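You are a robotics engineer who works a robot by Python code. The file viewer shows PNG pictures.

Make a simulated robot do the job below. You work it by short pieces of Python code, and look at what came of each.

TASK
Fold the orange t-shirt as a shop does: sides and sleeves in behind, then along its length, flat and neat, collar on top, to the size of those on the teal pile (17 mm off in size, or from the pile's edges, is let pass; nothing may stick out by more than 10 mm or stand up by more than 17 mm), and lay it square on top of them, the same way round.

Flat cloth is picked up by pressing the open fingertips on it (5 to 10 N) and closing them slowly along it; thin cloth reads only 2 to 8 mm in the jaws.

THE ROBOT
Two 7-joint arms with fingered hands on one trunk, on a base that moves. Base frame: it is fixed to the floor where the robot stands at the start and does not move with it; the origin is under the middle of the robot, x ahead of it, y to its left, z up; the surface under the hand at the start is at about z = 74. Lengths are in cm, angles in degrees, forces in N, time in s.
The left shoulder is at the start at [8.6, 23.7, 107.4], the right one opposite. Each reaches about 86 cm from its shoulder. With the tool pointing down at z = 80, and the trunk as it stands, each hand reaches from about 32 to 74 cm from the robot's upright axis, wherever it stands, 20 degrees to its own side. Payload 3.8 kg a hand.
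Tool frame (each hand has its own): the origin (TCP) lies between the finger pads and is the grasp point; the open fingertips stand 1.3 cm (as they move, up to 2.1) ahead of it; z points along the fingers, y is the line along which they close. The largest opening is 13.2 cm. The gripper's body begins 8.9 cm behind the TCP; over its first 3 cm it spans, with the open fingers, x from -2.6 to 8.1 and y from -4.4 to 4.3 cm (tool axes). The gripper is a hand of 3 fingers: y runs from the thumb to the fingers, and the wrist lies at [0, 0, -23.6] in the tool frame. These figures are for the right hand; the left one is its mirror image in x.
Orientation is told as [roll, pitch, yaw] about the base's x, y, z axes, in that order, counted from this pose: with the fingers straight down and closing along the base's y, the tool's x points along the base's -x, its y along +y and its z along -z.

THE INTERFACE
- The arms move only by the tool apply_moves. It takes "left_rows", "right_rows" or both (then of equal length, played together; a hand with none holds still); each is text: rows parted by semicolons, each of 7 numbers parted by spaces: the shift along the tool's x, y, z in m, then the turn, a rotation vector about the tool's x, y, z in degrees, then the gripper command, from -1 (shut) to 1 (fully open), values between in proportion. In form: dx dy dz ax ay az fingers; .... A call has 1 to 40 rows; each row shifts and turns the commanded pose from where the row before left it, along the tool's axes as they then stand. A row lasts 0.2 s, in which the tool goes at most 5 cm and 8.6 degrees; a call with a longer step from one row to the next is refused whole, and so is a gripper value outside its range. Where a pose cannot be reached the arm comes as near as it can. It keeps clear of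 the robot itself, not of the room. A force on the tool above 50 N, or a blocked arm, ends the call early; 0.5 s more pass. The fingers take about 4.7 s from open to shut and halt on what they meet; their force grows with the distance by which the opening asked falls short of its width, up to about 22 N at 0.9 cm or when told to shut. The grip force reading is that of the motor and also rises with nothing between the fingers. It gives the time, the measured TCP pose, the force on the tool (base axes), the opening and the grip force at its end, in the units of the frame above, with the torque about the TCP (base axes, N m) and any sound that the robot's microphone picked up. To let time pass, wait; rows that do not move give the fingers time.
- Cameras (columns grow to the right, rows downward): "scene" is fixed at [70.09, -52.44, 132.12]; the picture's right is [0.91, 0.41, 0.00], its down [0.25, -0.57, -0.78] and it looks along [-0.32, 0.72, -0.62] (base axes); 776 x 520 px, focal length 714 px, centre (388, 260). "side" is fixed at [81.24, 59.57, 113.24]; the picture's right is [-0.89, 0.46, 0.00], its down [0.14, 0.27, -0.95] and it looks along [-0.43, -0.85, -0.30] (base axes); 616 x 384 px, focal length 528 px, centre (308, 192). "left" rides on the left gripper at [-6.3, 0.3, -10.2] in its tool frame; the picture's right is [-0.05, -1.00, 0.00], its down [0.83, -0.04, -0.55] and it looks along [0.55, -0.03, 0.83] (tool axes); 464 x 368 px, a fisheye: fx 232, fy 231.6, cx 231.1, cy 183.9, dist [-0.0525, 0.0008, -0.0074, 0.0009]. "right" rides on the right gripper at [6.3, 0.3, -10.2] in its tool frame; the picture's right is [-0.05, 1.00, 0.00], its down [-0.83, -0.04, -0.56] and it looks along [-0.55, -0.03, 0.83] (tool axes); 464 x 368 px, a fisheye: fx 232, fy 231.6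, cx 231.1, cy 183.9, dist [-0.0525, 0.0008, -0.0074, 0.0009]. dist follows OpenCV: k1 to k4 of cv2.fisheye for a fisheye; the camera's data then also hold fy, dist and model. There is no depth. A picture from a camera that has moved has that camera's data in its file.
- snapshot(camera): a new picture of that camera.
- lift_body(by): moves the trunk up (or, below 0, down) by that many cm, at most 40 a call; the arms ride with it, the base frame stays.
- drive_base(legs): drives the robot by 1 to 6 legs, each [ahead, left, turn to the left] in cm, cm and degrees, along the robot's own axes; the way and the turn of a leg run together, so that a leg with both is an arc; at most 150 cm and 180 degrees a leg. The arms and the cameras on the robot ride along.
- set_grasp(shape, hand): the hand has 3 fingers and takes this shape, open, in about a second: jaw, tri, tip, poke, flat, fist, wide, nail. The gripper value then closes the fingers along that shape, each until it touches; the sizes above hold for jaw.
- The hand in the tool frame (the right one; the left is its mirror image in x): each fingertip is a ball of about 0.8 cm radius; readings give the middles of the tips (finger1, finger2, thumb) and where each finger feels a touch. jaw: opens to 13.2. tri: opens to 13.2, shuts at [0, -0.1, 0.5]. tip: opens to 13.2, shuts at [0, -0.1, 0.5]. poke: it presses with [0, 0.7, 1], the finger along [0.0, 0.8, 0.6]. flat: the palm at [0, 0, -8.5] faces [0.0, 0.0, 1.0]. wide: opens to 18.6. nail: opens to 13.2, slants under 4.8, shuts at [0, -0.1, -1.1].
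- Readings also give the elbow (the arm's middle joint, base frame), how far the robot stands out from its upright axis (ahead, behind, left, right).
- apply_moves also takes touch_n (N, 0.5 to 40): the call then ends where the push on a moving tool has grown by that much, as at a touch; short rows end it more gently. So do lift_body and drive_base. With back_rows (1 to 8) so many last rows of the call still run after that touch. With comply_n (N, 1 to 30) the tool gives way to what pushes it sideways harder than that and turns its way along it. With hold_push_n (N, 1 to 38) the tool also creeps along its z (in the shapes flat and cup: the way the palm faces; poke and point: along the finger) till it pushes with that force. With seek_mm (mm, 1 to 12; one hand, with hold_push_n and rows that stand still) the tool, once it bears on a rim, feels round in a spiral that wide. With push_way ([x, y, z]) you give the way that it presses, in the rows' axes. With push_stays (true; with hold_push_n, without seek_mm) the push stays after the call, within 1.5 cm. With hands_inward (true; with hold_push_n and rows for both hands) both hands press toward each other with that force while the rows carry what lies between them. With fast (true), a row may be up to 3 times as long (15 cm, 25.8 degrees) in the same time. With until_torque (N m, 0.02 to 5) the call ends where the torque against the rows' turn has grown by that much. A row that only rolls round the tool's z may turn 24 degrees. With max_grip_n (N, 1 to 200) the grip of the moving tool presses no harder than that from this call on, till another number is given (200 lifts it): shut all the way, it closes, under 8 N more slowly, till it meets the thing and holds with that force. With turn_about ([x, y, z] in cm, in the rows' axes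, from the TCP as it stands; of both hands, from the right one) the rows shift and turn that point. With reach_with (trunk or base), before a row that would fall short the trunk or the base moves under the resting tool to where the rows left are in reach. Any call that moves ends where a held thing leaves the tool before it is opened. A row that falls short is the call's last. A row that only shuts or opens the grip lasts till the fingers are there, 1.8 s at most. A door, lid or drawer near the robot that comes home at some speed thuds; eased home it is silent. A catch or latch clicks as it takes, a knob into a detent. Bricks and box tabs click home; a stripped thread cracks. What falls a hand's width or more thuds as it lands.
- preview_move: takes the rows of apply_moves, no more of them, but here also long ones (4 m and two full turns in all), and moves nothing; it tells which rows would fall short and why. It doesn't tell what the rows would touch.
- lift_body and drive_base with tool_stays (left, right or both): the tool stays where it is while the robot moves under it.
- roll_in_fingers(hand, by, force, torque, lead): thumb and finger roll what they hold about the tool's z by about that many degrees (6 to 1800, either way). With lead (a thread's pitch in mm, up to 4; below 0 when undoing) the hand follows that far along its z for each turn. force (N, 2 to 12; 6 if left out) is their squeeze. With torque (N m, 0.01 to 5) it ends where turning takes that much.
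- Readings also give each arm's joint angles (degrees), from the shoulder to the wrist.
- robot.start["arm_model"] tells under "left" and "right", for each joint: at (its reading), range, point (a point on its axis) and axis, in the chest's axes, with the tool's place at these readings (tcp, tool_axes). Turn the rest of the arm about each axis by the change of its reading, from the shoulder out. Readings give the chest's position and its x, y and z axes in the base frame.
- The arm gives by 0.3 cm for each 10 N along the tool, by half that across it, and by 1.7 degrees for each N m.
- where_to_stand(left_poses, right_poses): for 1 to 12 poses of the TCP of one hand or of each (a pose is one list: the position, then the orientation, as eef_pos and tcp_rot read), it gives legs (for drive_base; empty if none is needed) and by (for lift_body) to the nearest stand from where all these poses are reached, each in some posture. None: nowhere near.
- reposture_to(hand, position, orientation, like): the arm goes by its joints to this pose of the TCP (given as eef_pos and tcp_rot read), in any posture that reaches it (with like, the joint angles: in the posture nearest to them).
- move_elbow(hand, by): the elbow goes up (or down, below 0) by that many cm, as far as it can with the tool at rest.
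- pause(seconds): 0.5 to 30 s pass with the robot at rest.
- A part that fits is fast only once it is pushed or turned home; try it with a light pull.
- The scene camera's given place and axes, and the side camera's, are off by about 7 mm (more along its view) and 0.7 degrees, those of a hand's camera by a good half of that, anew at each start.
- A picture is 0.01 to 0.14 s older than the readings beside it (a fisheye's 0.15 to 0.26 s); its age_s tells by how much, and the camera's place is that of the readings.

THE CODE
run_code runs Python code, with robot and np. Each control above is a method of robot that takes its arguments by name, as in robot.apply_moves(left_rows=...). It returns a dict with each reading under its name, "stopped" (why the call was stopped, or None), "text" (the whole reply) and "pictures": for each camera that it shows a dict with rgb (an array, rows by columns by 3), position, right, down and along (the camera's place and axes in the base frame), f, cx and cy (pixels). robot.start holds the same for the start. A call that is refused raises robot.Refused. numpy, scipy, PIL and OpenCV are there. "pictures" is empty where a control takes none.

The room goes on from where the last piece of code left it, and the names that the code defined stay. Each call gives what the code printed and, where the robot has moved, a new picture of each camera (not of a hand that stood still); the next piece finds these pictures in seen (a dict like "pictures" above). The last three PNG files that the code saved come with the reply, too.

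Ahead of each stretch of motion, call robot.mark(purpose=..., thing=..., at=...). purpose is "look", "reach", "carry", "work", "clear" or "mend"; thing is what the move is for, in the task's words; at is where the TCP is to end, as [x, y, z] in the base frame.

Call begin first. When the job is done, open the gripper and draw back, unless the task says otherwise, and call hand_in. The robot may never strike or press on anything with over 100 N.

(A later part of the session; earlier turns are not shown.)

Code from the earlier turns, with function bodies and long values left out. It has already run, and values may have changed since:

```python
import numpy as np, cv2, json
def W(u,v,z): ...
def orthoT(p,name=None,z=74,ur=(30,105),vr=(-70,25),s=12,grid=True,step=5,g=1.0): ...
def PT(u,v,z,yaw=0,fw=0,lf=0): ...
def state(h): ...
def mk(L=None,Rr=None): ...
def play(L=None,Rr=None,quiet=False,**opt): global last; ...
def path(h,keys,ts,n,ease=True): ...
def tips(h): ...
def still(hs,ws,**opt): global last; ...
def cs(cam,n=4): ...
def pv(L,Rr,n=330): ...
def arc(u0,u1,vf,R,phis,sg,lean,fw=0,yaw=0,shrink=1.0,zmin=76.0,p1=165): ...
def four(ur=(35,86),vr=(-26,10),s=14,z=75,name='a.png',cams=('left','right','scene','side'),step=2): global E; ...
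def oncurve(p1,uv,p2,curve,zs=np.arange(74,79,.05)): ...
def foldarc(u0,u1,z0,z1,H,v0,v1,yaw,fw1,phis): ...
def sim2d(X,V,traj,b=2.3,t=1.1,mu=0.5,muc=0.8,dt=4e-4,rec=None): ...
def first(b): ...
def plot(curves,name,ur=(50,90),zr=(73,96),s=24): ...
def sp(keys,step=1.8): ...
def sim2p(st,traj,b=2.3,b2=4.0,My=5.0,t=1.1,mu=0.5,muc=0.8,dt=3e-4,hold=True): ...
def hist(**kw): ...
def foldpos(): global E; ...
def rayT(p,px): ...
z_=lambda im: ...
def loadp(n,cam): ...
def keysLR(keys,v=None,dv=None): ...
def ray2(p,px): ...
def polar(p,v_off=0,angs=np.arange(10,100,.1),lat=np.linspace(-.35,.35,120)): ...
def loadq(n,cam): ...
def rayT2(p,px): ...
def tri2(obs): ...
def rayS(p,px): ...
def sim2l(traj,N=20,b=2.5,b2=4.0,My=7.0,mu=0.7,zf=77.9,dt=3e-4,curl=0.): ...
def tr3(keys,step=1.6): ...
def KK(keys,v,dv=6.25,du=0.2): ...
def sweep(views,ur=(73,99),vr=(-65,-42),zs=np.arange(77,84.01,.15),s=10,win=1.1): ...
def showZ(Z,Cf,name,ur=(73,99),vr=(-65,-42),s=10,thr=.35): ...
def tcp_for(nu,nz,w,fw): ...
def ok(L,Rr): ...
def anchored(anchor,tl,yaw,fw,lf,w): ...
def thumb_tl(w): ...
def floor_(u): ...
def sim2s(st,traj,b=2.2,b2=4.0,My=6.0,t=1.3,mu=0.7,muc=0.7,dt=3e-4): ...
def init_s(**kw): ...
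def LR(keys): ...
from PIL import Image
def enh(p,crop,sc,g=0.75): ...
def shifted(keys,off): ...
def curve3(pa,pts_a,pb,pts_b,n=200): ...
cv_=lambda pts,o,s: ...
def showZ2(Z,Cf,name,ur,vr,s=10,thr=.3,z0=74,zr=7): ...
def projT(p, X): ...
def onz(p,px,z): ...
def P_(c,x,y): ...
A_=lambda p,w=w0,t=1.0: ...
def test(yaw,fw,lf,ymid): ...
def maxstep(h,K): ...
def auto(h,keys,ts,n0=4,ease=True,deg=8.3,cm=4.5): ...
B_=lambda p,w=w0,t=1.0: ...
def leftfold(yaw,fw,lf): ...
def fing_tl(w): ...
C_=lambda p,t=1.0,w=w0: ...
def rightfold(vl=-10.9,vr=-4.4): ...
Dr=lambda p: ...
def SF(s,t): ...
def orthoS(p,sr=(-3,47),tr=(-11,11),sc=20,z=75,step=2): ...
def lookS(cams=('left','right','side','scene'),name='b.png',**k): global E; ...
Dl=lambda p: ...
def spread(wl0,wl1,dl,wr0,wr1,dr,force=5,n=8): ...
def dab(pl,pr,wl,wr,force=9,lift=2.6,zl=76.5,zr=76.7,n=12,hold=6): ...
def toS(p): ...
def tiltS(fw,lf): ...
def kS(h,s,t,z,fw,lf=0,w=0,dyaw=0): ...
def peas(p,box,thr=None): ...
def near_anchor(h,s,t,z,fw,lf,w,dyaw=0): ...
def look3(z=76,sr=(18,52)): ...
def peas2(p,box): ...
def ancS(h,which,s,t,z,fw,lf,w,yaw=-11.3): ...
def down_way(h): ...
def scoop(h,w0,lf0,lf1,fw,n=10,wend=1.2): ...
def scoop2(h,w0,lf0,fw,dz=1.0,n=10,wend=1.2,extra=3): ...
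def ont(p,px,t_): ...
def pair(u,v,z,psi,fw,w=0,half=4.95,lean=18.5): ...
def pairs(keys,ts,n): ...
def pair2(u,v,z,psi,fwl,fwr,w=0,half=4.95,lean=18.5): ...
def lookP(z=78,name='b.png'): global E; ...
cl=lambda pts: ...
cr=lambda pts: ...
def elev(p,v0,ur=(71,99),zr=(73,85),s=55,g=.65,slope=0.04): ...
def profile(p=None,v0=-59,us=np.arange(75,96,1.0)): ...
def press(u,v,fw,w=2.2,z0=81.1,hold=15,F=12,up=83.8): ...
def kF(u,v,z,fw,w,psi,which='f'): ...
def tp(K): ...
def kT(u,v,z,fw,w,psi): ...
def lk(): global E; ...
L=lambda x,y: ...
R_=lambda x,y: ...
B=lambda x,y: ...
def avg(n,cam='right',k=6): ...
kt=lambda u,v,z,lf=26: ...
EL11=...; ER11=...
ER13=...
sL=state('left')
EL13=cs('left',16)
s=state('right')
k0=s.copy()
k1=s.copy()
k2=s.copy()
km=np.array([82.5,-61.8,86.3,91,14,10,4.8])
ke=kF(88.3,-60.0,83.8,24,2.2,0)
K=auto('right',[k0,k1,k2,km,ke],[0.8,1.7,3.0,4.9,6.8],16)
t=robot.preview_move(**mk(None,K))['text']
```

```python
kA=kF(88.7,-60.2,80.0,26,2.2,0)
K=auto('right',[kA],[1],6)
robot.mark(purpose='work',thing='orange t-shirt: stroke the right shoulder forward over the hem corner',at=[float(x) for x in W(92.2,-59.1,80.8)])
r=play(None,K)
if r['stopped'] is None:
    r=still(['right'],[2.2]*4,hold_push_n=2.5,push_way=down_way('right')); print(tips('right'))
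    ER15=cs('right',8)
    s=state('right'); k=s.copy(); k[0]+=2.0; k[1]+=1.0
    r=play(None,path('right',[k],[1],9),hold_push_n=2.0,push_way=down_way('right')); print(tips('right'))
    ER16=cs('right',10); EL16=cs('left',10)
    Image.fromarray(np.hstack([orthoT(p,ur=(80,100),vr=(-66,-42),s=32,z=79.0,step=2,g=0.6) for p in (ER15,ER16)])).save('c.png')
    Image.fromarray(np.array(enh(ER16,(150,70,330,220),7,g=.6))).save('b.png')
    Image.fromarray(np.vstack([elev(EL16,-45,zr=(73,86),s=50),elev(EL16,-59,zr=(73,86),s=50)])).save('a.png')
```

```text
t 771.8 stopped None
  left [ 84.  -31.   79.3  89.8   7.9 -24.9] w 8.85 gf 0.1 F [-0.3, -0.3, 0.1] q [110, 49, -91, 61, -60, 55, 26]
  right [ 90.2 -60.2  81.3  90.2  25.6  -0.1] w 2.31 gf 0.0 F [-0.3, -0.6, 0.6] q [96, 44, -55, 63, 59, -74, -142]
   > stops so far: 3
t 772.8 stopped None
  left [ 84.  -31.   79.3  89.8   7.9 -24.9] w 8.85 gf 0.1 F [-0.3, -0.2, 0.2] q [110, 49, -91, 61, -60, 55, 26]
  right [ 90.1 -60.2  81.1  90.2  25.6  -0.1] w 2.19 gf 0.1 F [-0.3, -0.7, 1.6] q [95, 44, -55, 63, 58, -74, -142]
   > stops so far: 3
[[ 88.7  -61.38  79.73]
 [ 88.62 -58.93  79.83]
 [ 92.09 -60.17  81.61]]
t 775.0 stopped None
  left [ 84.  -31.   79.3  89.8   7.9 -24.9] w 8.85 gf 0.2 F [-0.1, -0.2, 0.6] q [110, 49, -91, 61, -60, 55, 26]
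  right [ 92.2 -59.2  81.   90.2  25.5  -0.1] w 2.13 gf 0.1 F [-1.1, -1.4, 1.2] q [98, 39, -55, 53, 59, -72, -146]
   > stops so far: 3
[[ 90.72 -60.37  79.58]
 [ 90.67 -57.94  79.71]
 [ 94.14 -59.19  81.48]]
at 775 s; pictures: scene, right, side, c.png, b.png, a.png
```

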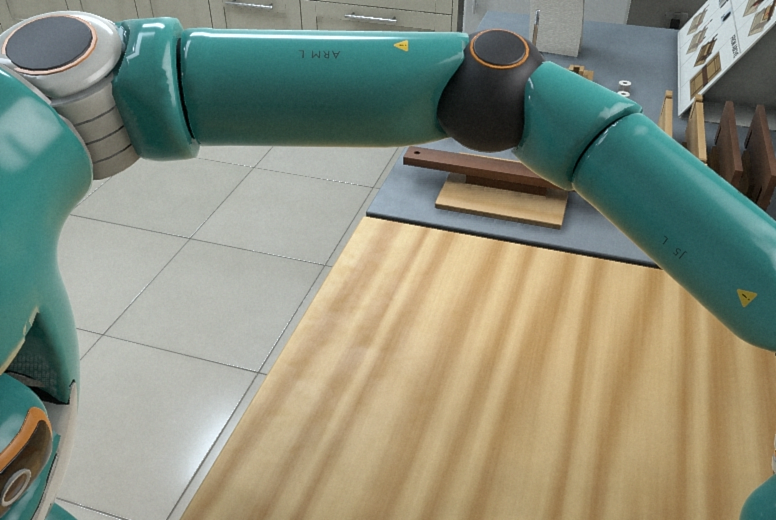

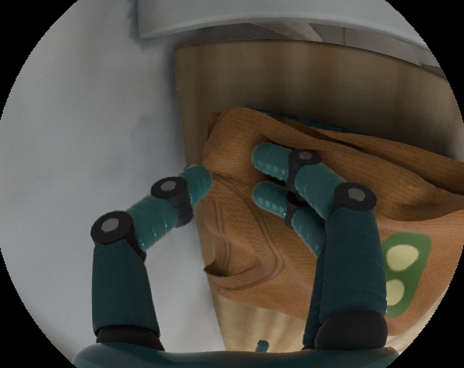

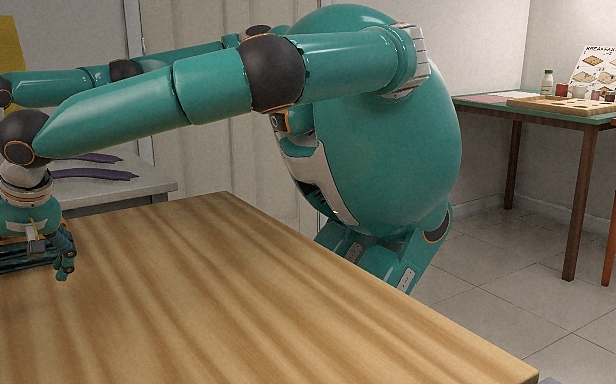

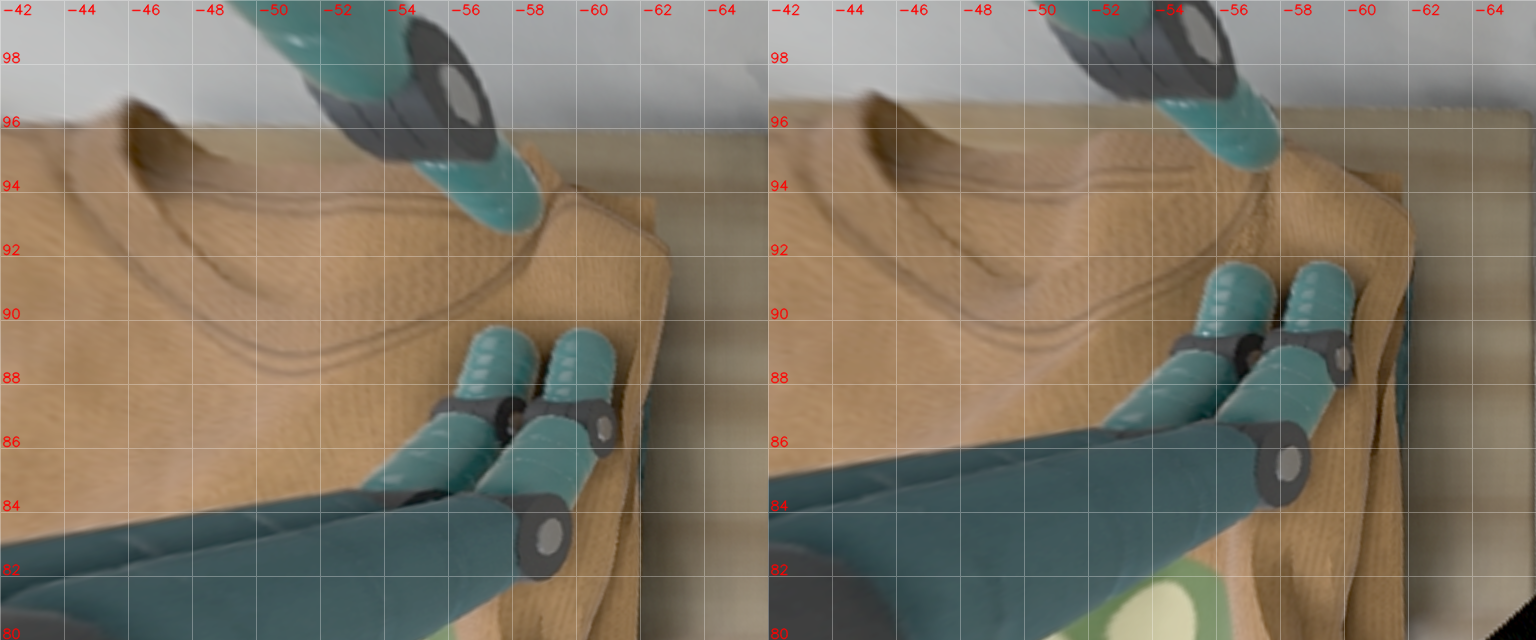

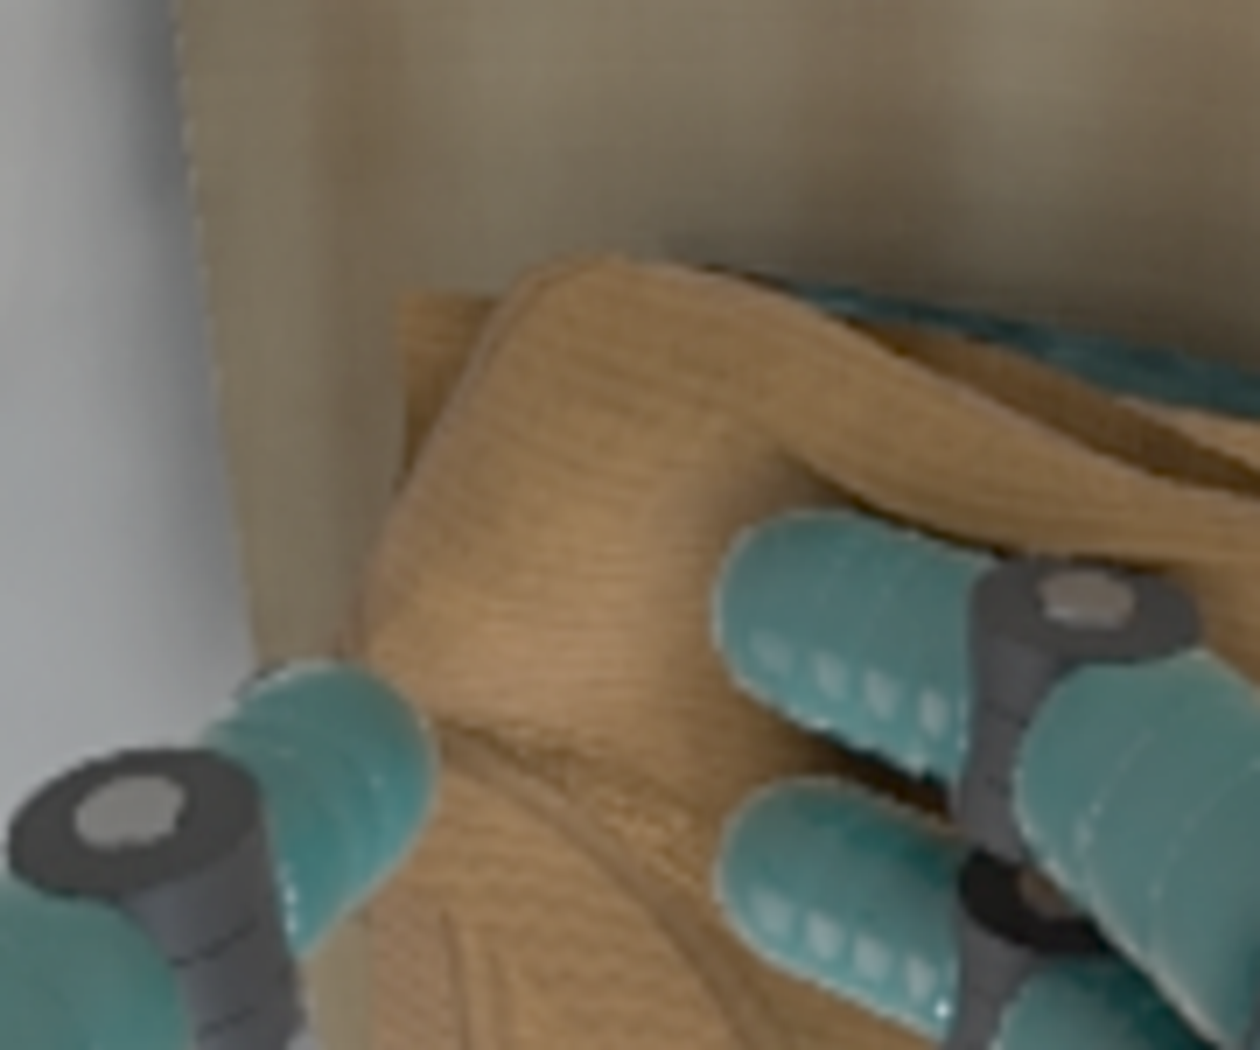

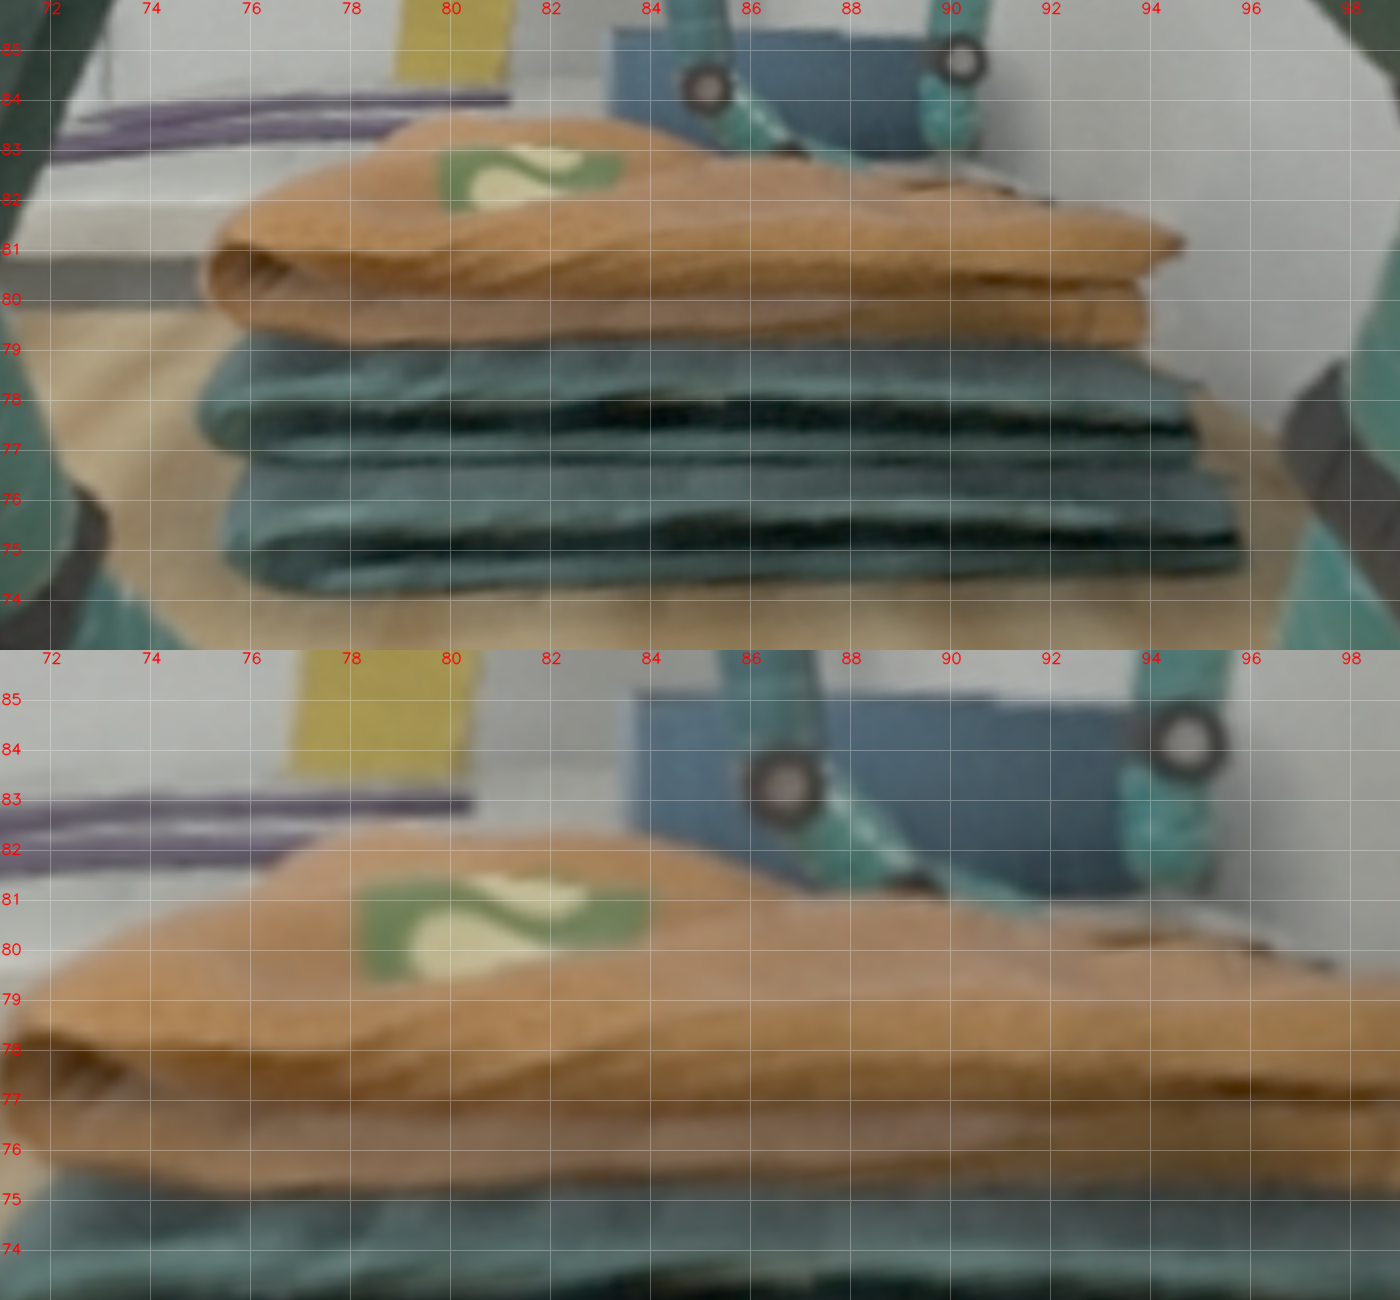

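```python
s=state('right')
k0=s.copy(); k0[2]+=2.0; k0[0]+=0.1
k1=s.copy(); k1[2]=85.0; k1[0]-=0.7
km=kT(86.0,-58.3,86.2,13,3.4,1)
ke=kT(81.2,-57.6,85.2,0.5,4.5,1)
K=auto('right',[k0,k1,km,ke],[0.9,1.8,3.5,5.2],13); tp(K)
t=robot.preview_move(**mk(None,K))['text']; print(t[:100])
if 'every row' in t:
    robot.mark(purpose='reach',thing='orange t-shirt: bulge on the right band',at=[float(x) for x in W(*ke[:3])])
    r=play(None,K); lk(); ER17=cs('right',12)
    Image.fromarray(np.hstack([orthoT(ER17,ur=(70,100),vr=(-68,-38),s=26,z=z,step=2,g=0.7) for z in (79,80.5)])).save('c.png')
```

```text
[ 92.2 -59.2  81.2  90.2  25.5  -0.1   2.2] [ 90.8 -59.2  80. ] [ 94.1 -59.2  81.7]
[ 92.3 -59.2  81.9  90.2  25.5  -0.1   2.2] [ 90.8 -59.2  80.7] [ 94.2 -59.2  82.4]
[ 92.3 -59.2  82.9  90.2  25.5  -0.1   2.2] [ 90.8 -59.2  81.7] [ 94.2 -59.2  83.4]
[ 92.  -59.2  84.1  90.2  25.5  -0.1   2.2] [ 90.6 -59.2  82.9] [ 93.9 -59.2  84.6]
[ 91.4 -59.2  85.1  90.2  25.5  -0.1   2.2] [ 89.9 -59.2  83.8] [ 93.3 -59.2  85.6]
[ 90.2 -59.   85.6  90.4  23.3  -0.    2.4] [ 88.5 -59.   84.4] [ 92.2 -59.   86. ]
[ 88.3 -58.7  86.   90.8  18.9   0.1   2.8] [ 86.4 -58.7  84.8] [ 90.6 -58.7  86.4]
[ 86.5 -58.4  86.2  91.   14.2   0.2   3.3] [ 84.3 -58.4  85.1] [ 89.  -58.3  86.4]
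[ 85.  -58.1  86.2  91.   10.5   0.2   3.6] [ 82.5 -58.2  85.2] [ 87.7 -58.1  86.3]
[ 83.5 -57.9  86.   91.    6.8   0.2   4. ] [ 80.9 -58.   85.2] [ 86.4 -57.9  85.9]
[ 82.3 -57.8  85.6  91.    3.5   0.1   4.2] [ 79.5 -57.8  85. ] [ 85.3 -57.7  85.4]
[ 81.5 -57.6  85.3  91.    1.4   0.    4.4] [ 78.6 -57.7  84.8] [ 84.6 -57.6  85. ]
[ 81.2 -57.6  85.2  91.    0.5   0.    4.5] [ 78.2 -57.7  84.7] [ 84.3 -57.5  84.8]
every row is in reach
right fingertips at the last pose, as now bent (base frame): [[85.4, -49.7, 84
t 778.1 stopped None
  left [ 84.  -31.   79.3  89.8   7.9 -24.9] w 8.85 gf 0.0 F [-0.1, 0.0, 0.1] q [110, 49, -91, 61, -60, 55, 26]
  right [ 81.2 -57.6  85.2  90.9   0.7  -0.1] w 4.47 gf 0.1 F [0.2, -0.3, -0.1] q [102, 40, -52, 59, 73, -100, -144]
   > stops so far: 3
at 778 s; pictures: scene, right, side, a.png, b.png, c.png
```

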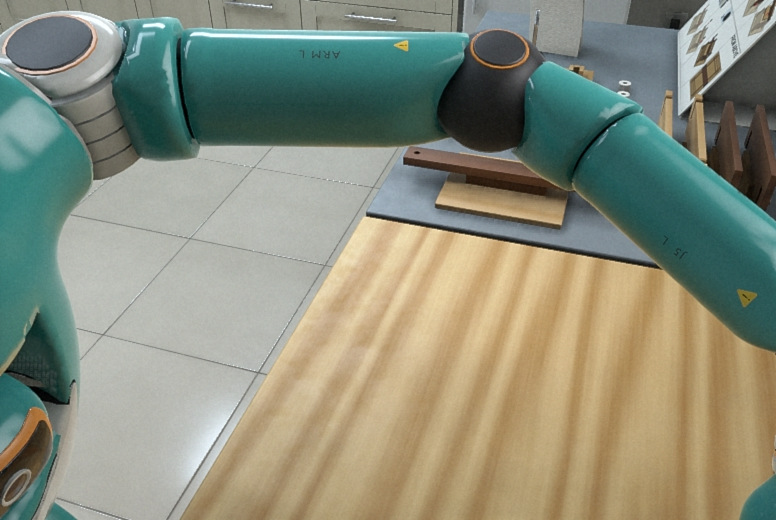

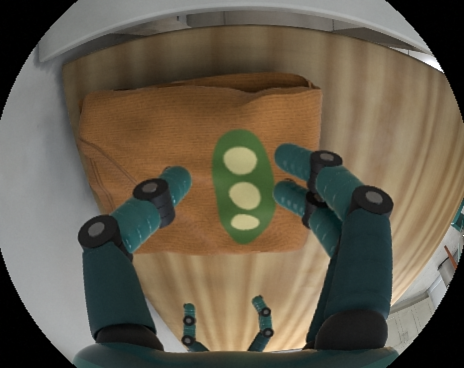

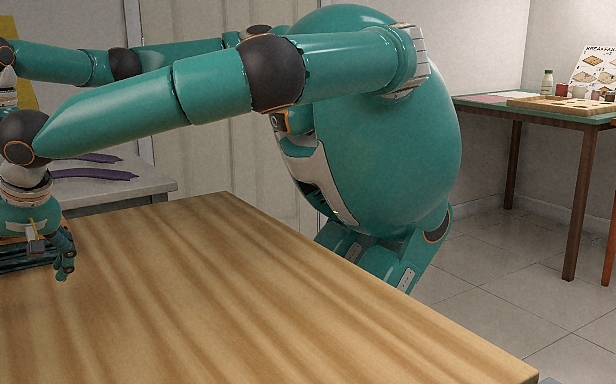

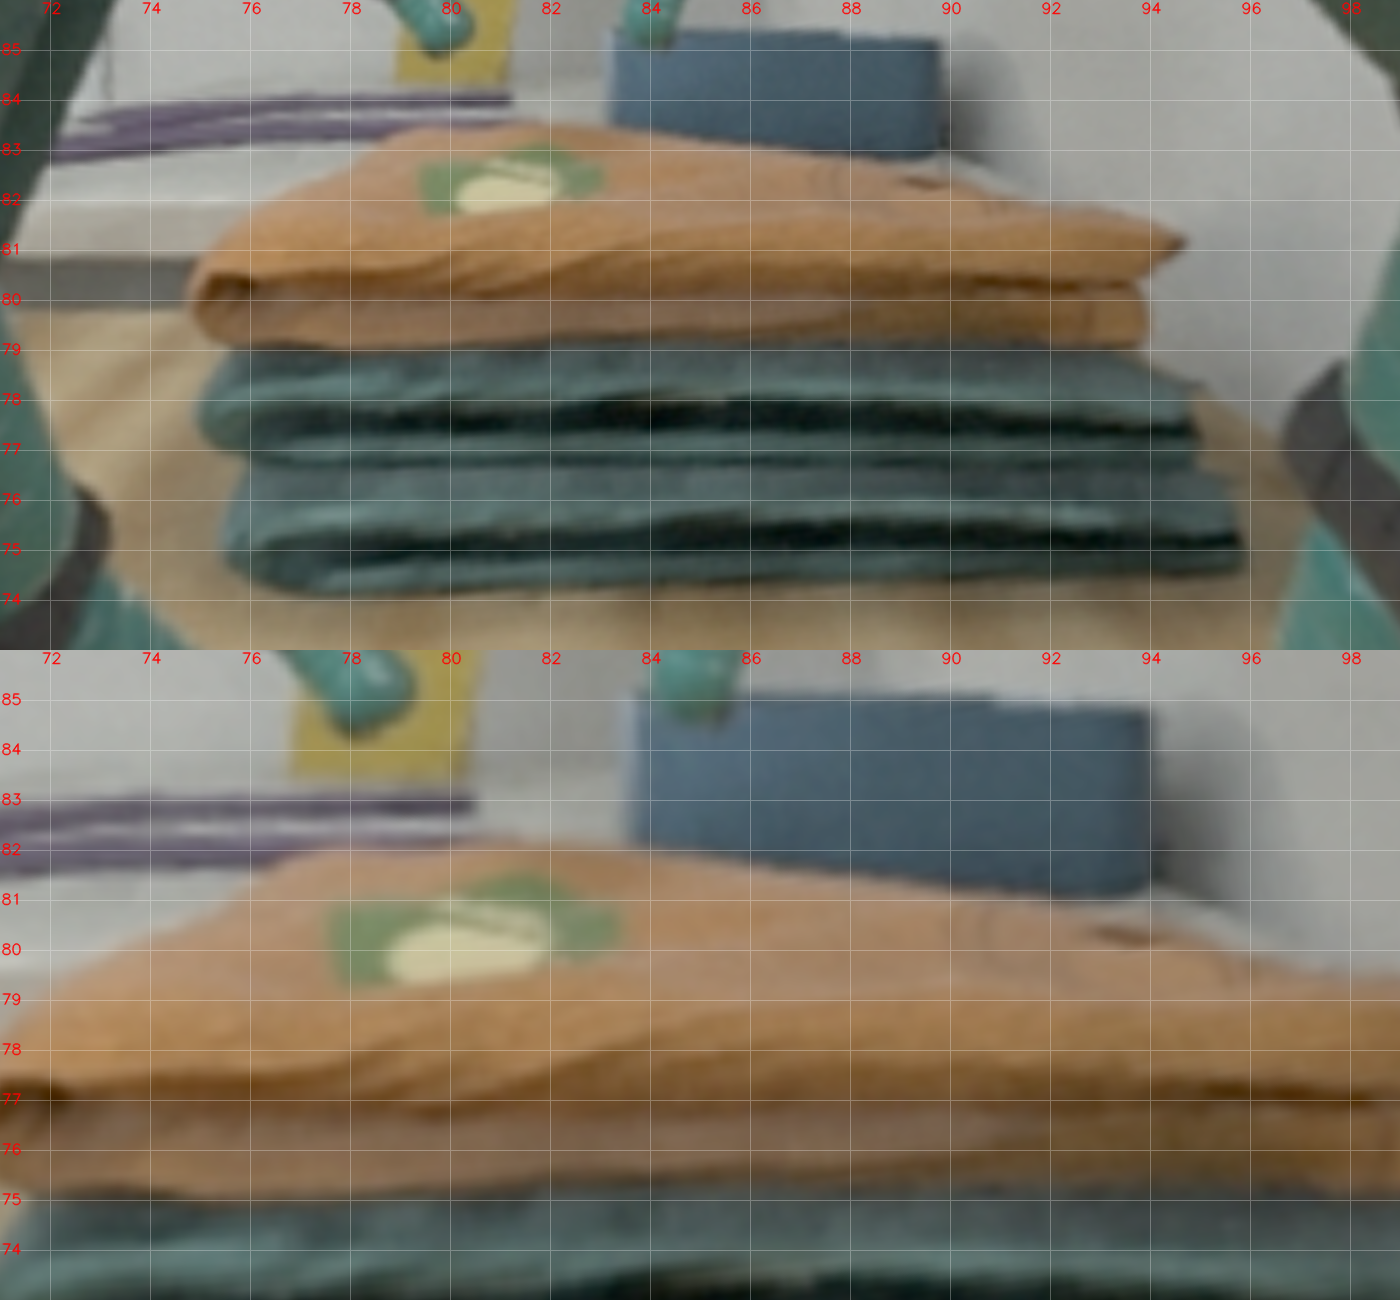

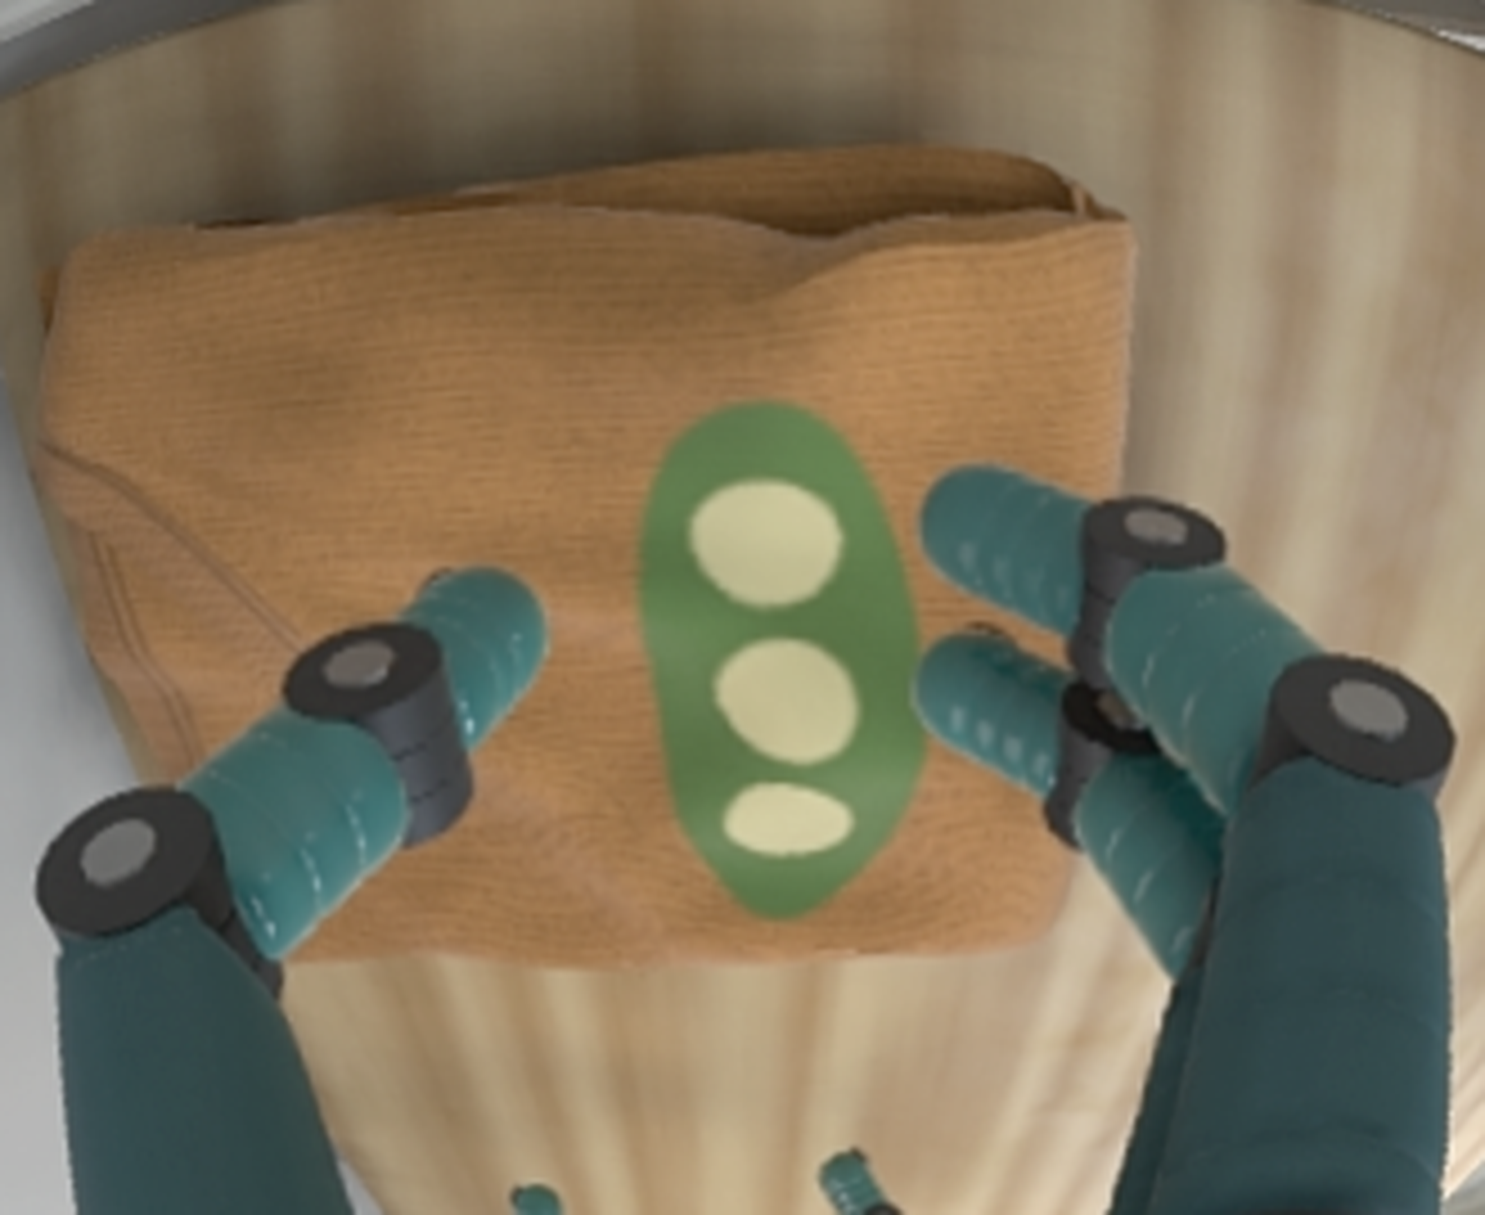

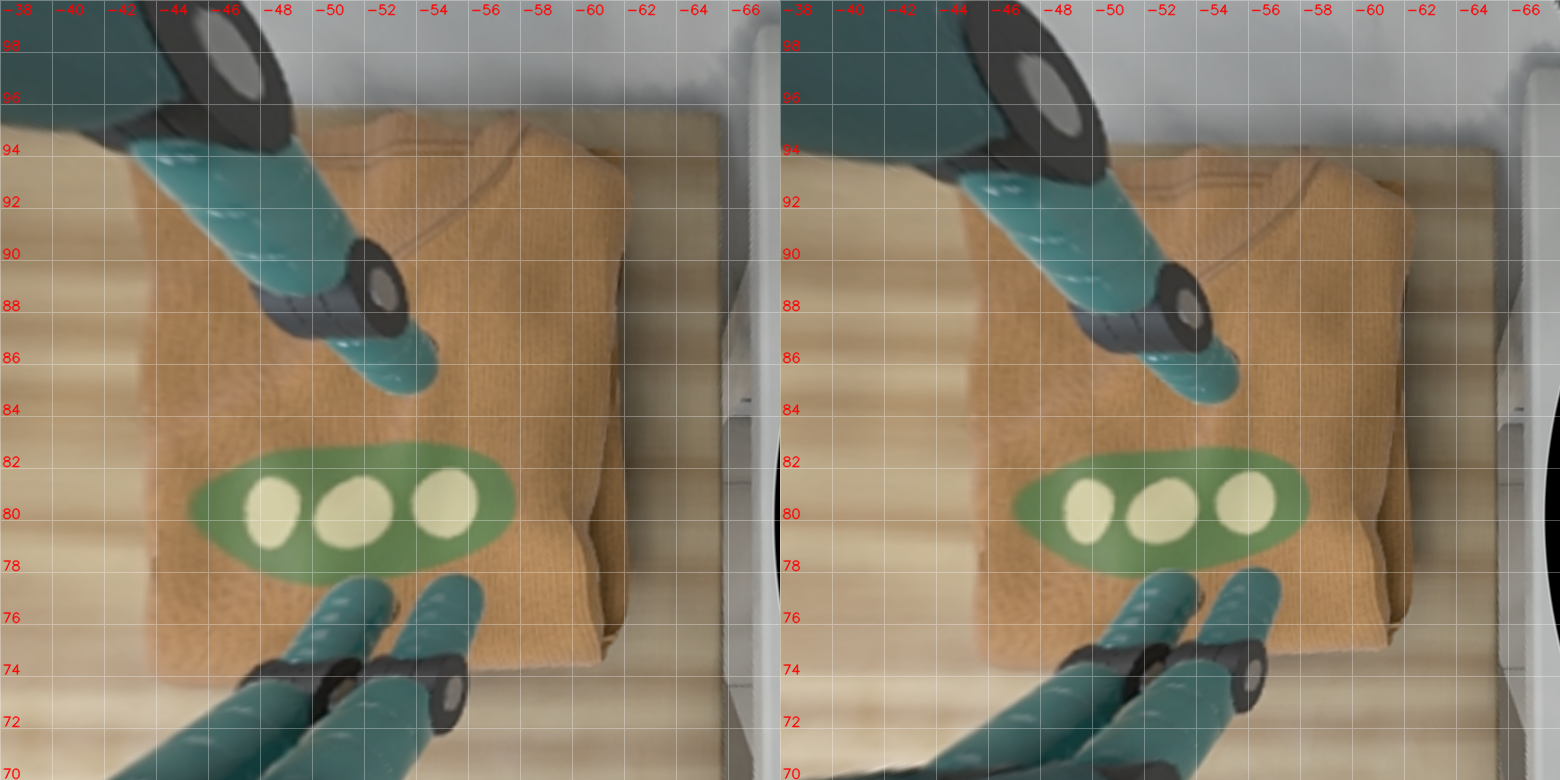

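```python
s=state('right')
k1=s.copy(); k1[2]=82.6; k1[1]-=0.15
k2=s.copy(); k2[2]=80.7; k2[1]-=0.9
K=auto('right',[k1,k2],[1,2],7)
robot.mark(purpose='work',thing='orange t-shirt: press the right band flat',at=[float(x) for x in W(k2[0],k2[1],80.1)])
r=play(None,K)
if r['stopped'] is None:
    r=still(['right'],[4.5]*15,hold_push_n=11,push_way=down_way('right')); print(tips('right'))
    if r['stopped'] is None:
        s=state('right'); k1=s.copy(); k1[2]=83.0; k2=s.copy(); k2[2]=87.0; k2[1]+=1.0; k2[0]+=0.3; k2[4]+=4
        K=auto('right',[k1,k2],[1,2],8)
        robot.mark(purpose='clear',thing='orange t-shirt',at=[float(x) for x in W(*k2[:3])])
        r=play(None,K)
lk(); ER18=cs('right',12); print(profile())
Image.fromarray(np.hstack([orthoT(ER18,ur=(70,100),vr=(-68,-38),s=26,z=z,step=2,g=0.7) for z in (79,80.5)])).save('c.png')
```

```text
t 779.9 stopped None
  left [ 84.  -31.   79.3  89.8   7.9 -24.9] w 8.85 gf 0.1 F [-0.2, -0.1, 0.1] q [110, 49, -91, 61, -60, 55, 26]
  right [ 81.2 -58.4  80.7  90.9   0.7  -0.1] w 4.47 gf 0.1 F [0.1, 1.1, 1.7] q [98, 40, -53, 59, 72, -96, -145]
   > stops so far: 3
t 783.4 stopped None
  left [ 83.9 -31.   79.4  89.8   7.9 -24.9] w 8.85 gf 0.1 F [-0.4, -0.4, 0.2] q [110, 49, -91, 61, -60, 55, 26]
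  right [ 81.3 -58.4  80.4  91.    1.    0.1] w 4.53 gf 0.0 F [-1.2, 0.6, 10.2] q [97, 40, -53, 59, 71, -95, -145]
   > stops so far: 3
[[ 78.15 -59.64  79.82]
 [ 78.16 -57.27  79.75]
 [ 84.42 -58.36  80.01]]
t 785.4 stopped None
  left [ 83.9 -31.   79.3  89.8   7.9 -24.9] w 8.85 gf 0.0 F [-0.4, -0.2, -0.1] q [110, 49, -91, 61, -60, 55, 26]
  right [ 81.5 -57.5  86.4  90.9   4.7   0.2] w 4.44 gf 0.0 F [0.2, -0.3, -0.2] q [101, 42, -50, 64, 72, -99, -142]
   > stops so far: 3
[80.5 81.1 81.4 81.4 81.5 81.8 82.  82.  81.9 81.8 81.8 81.7 81.5 81.5 81.3 81.2 81.1 81.  80.7 80.6 80.3]
at 785 s; pictures: scene, right, side, a.png, b.png, c.png
```

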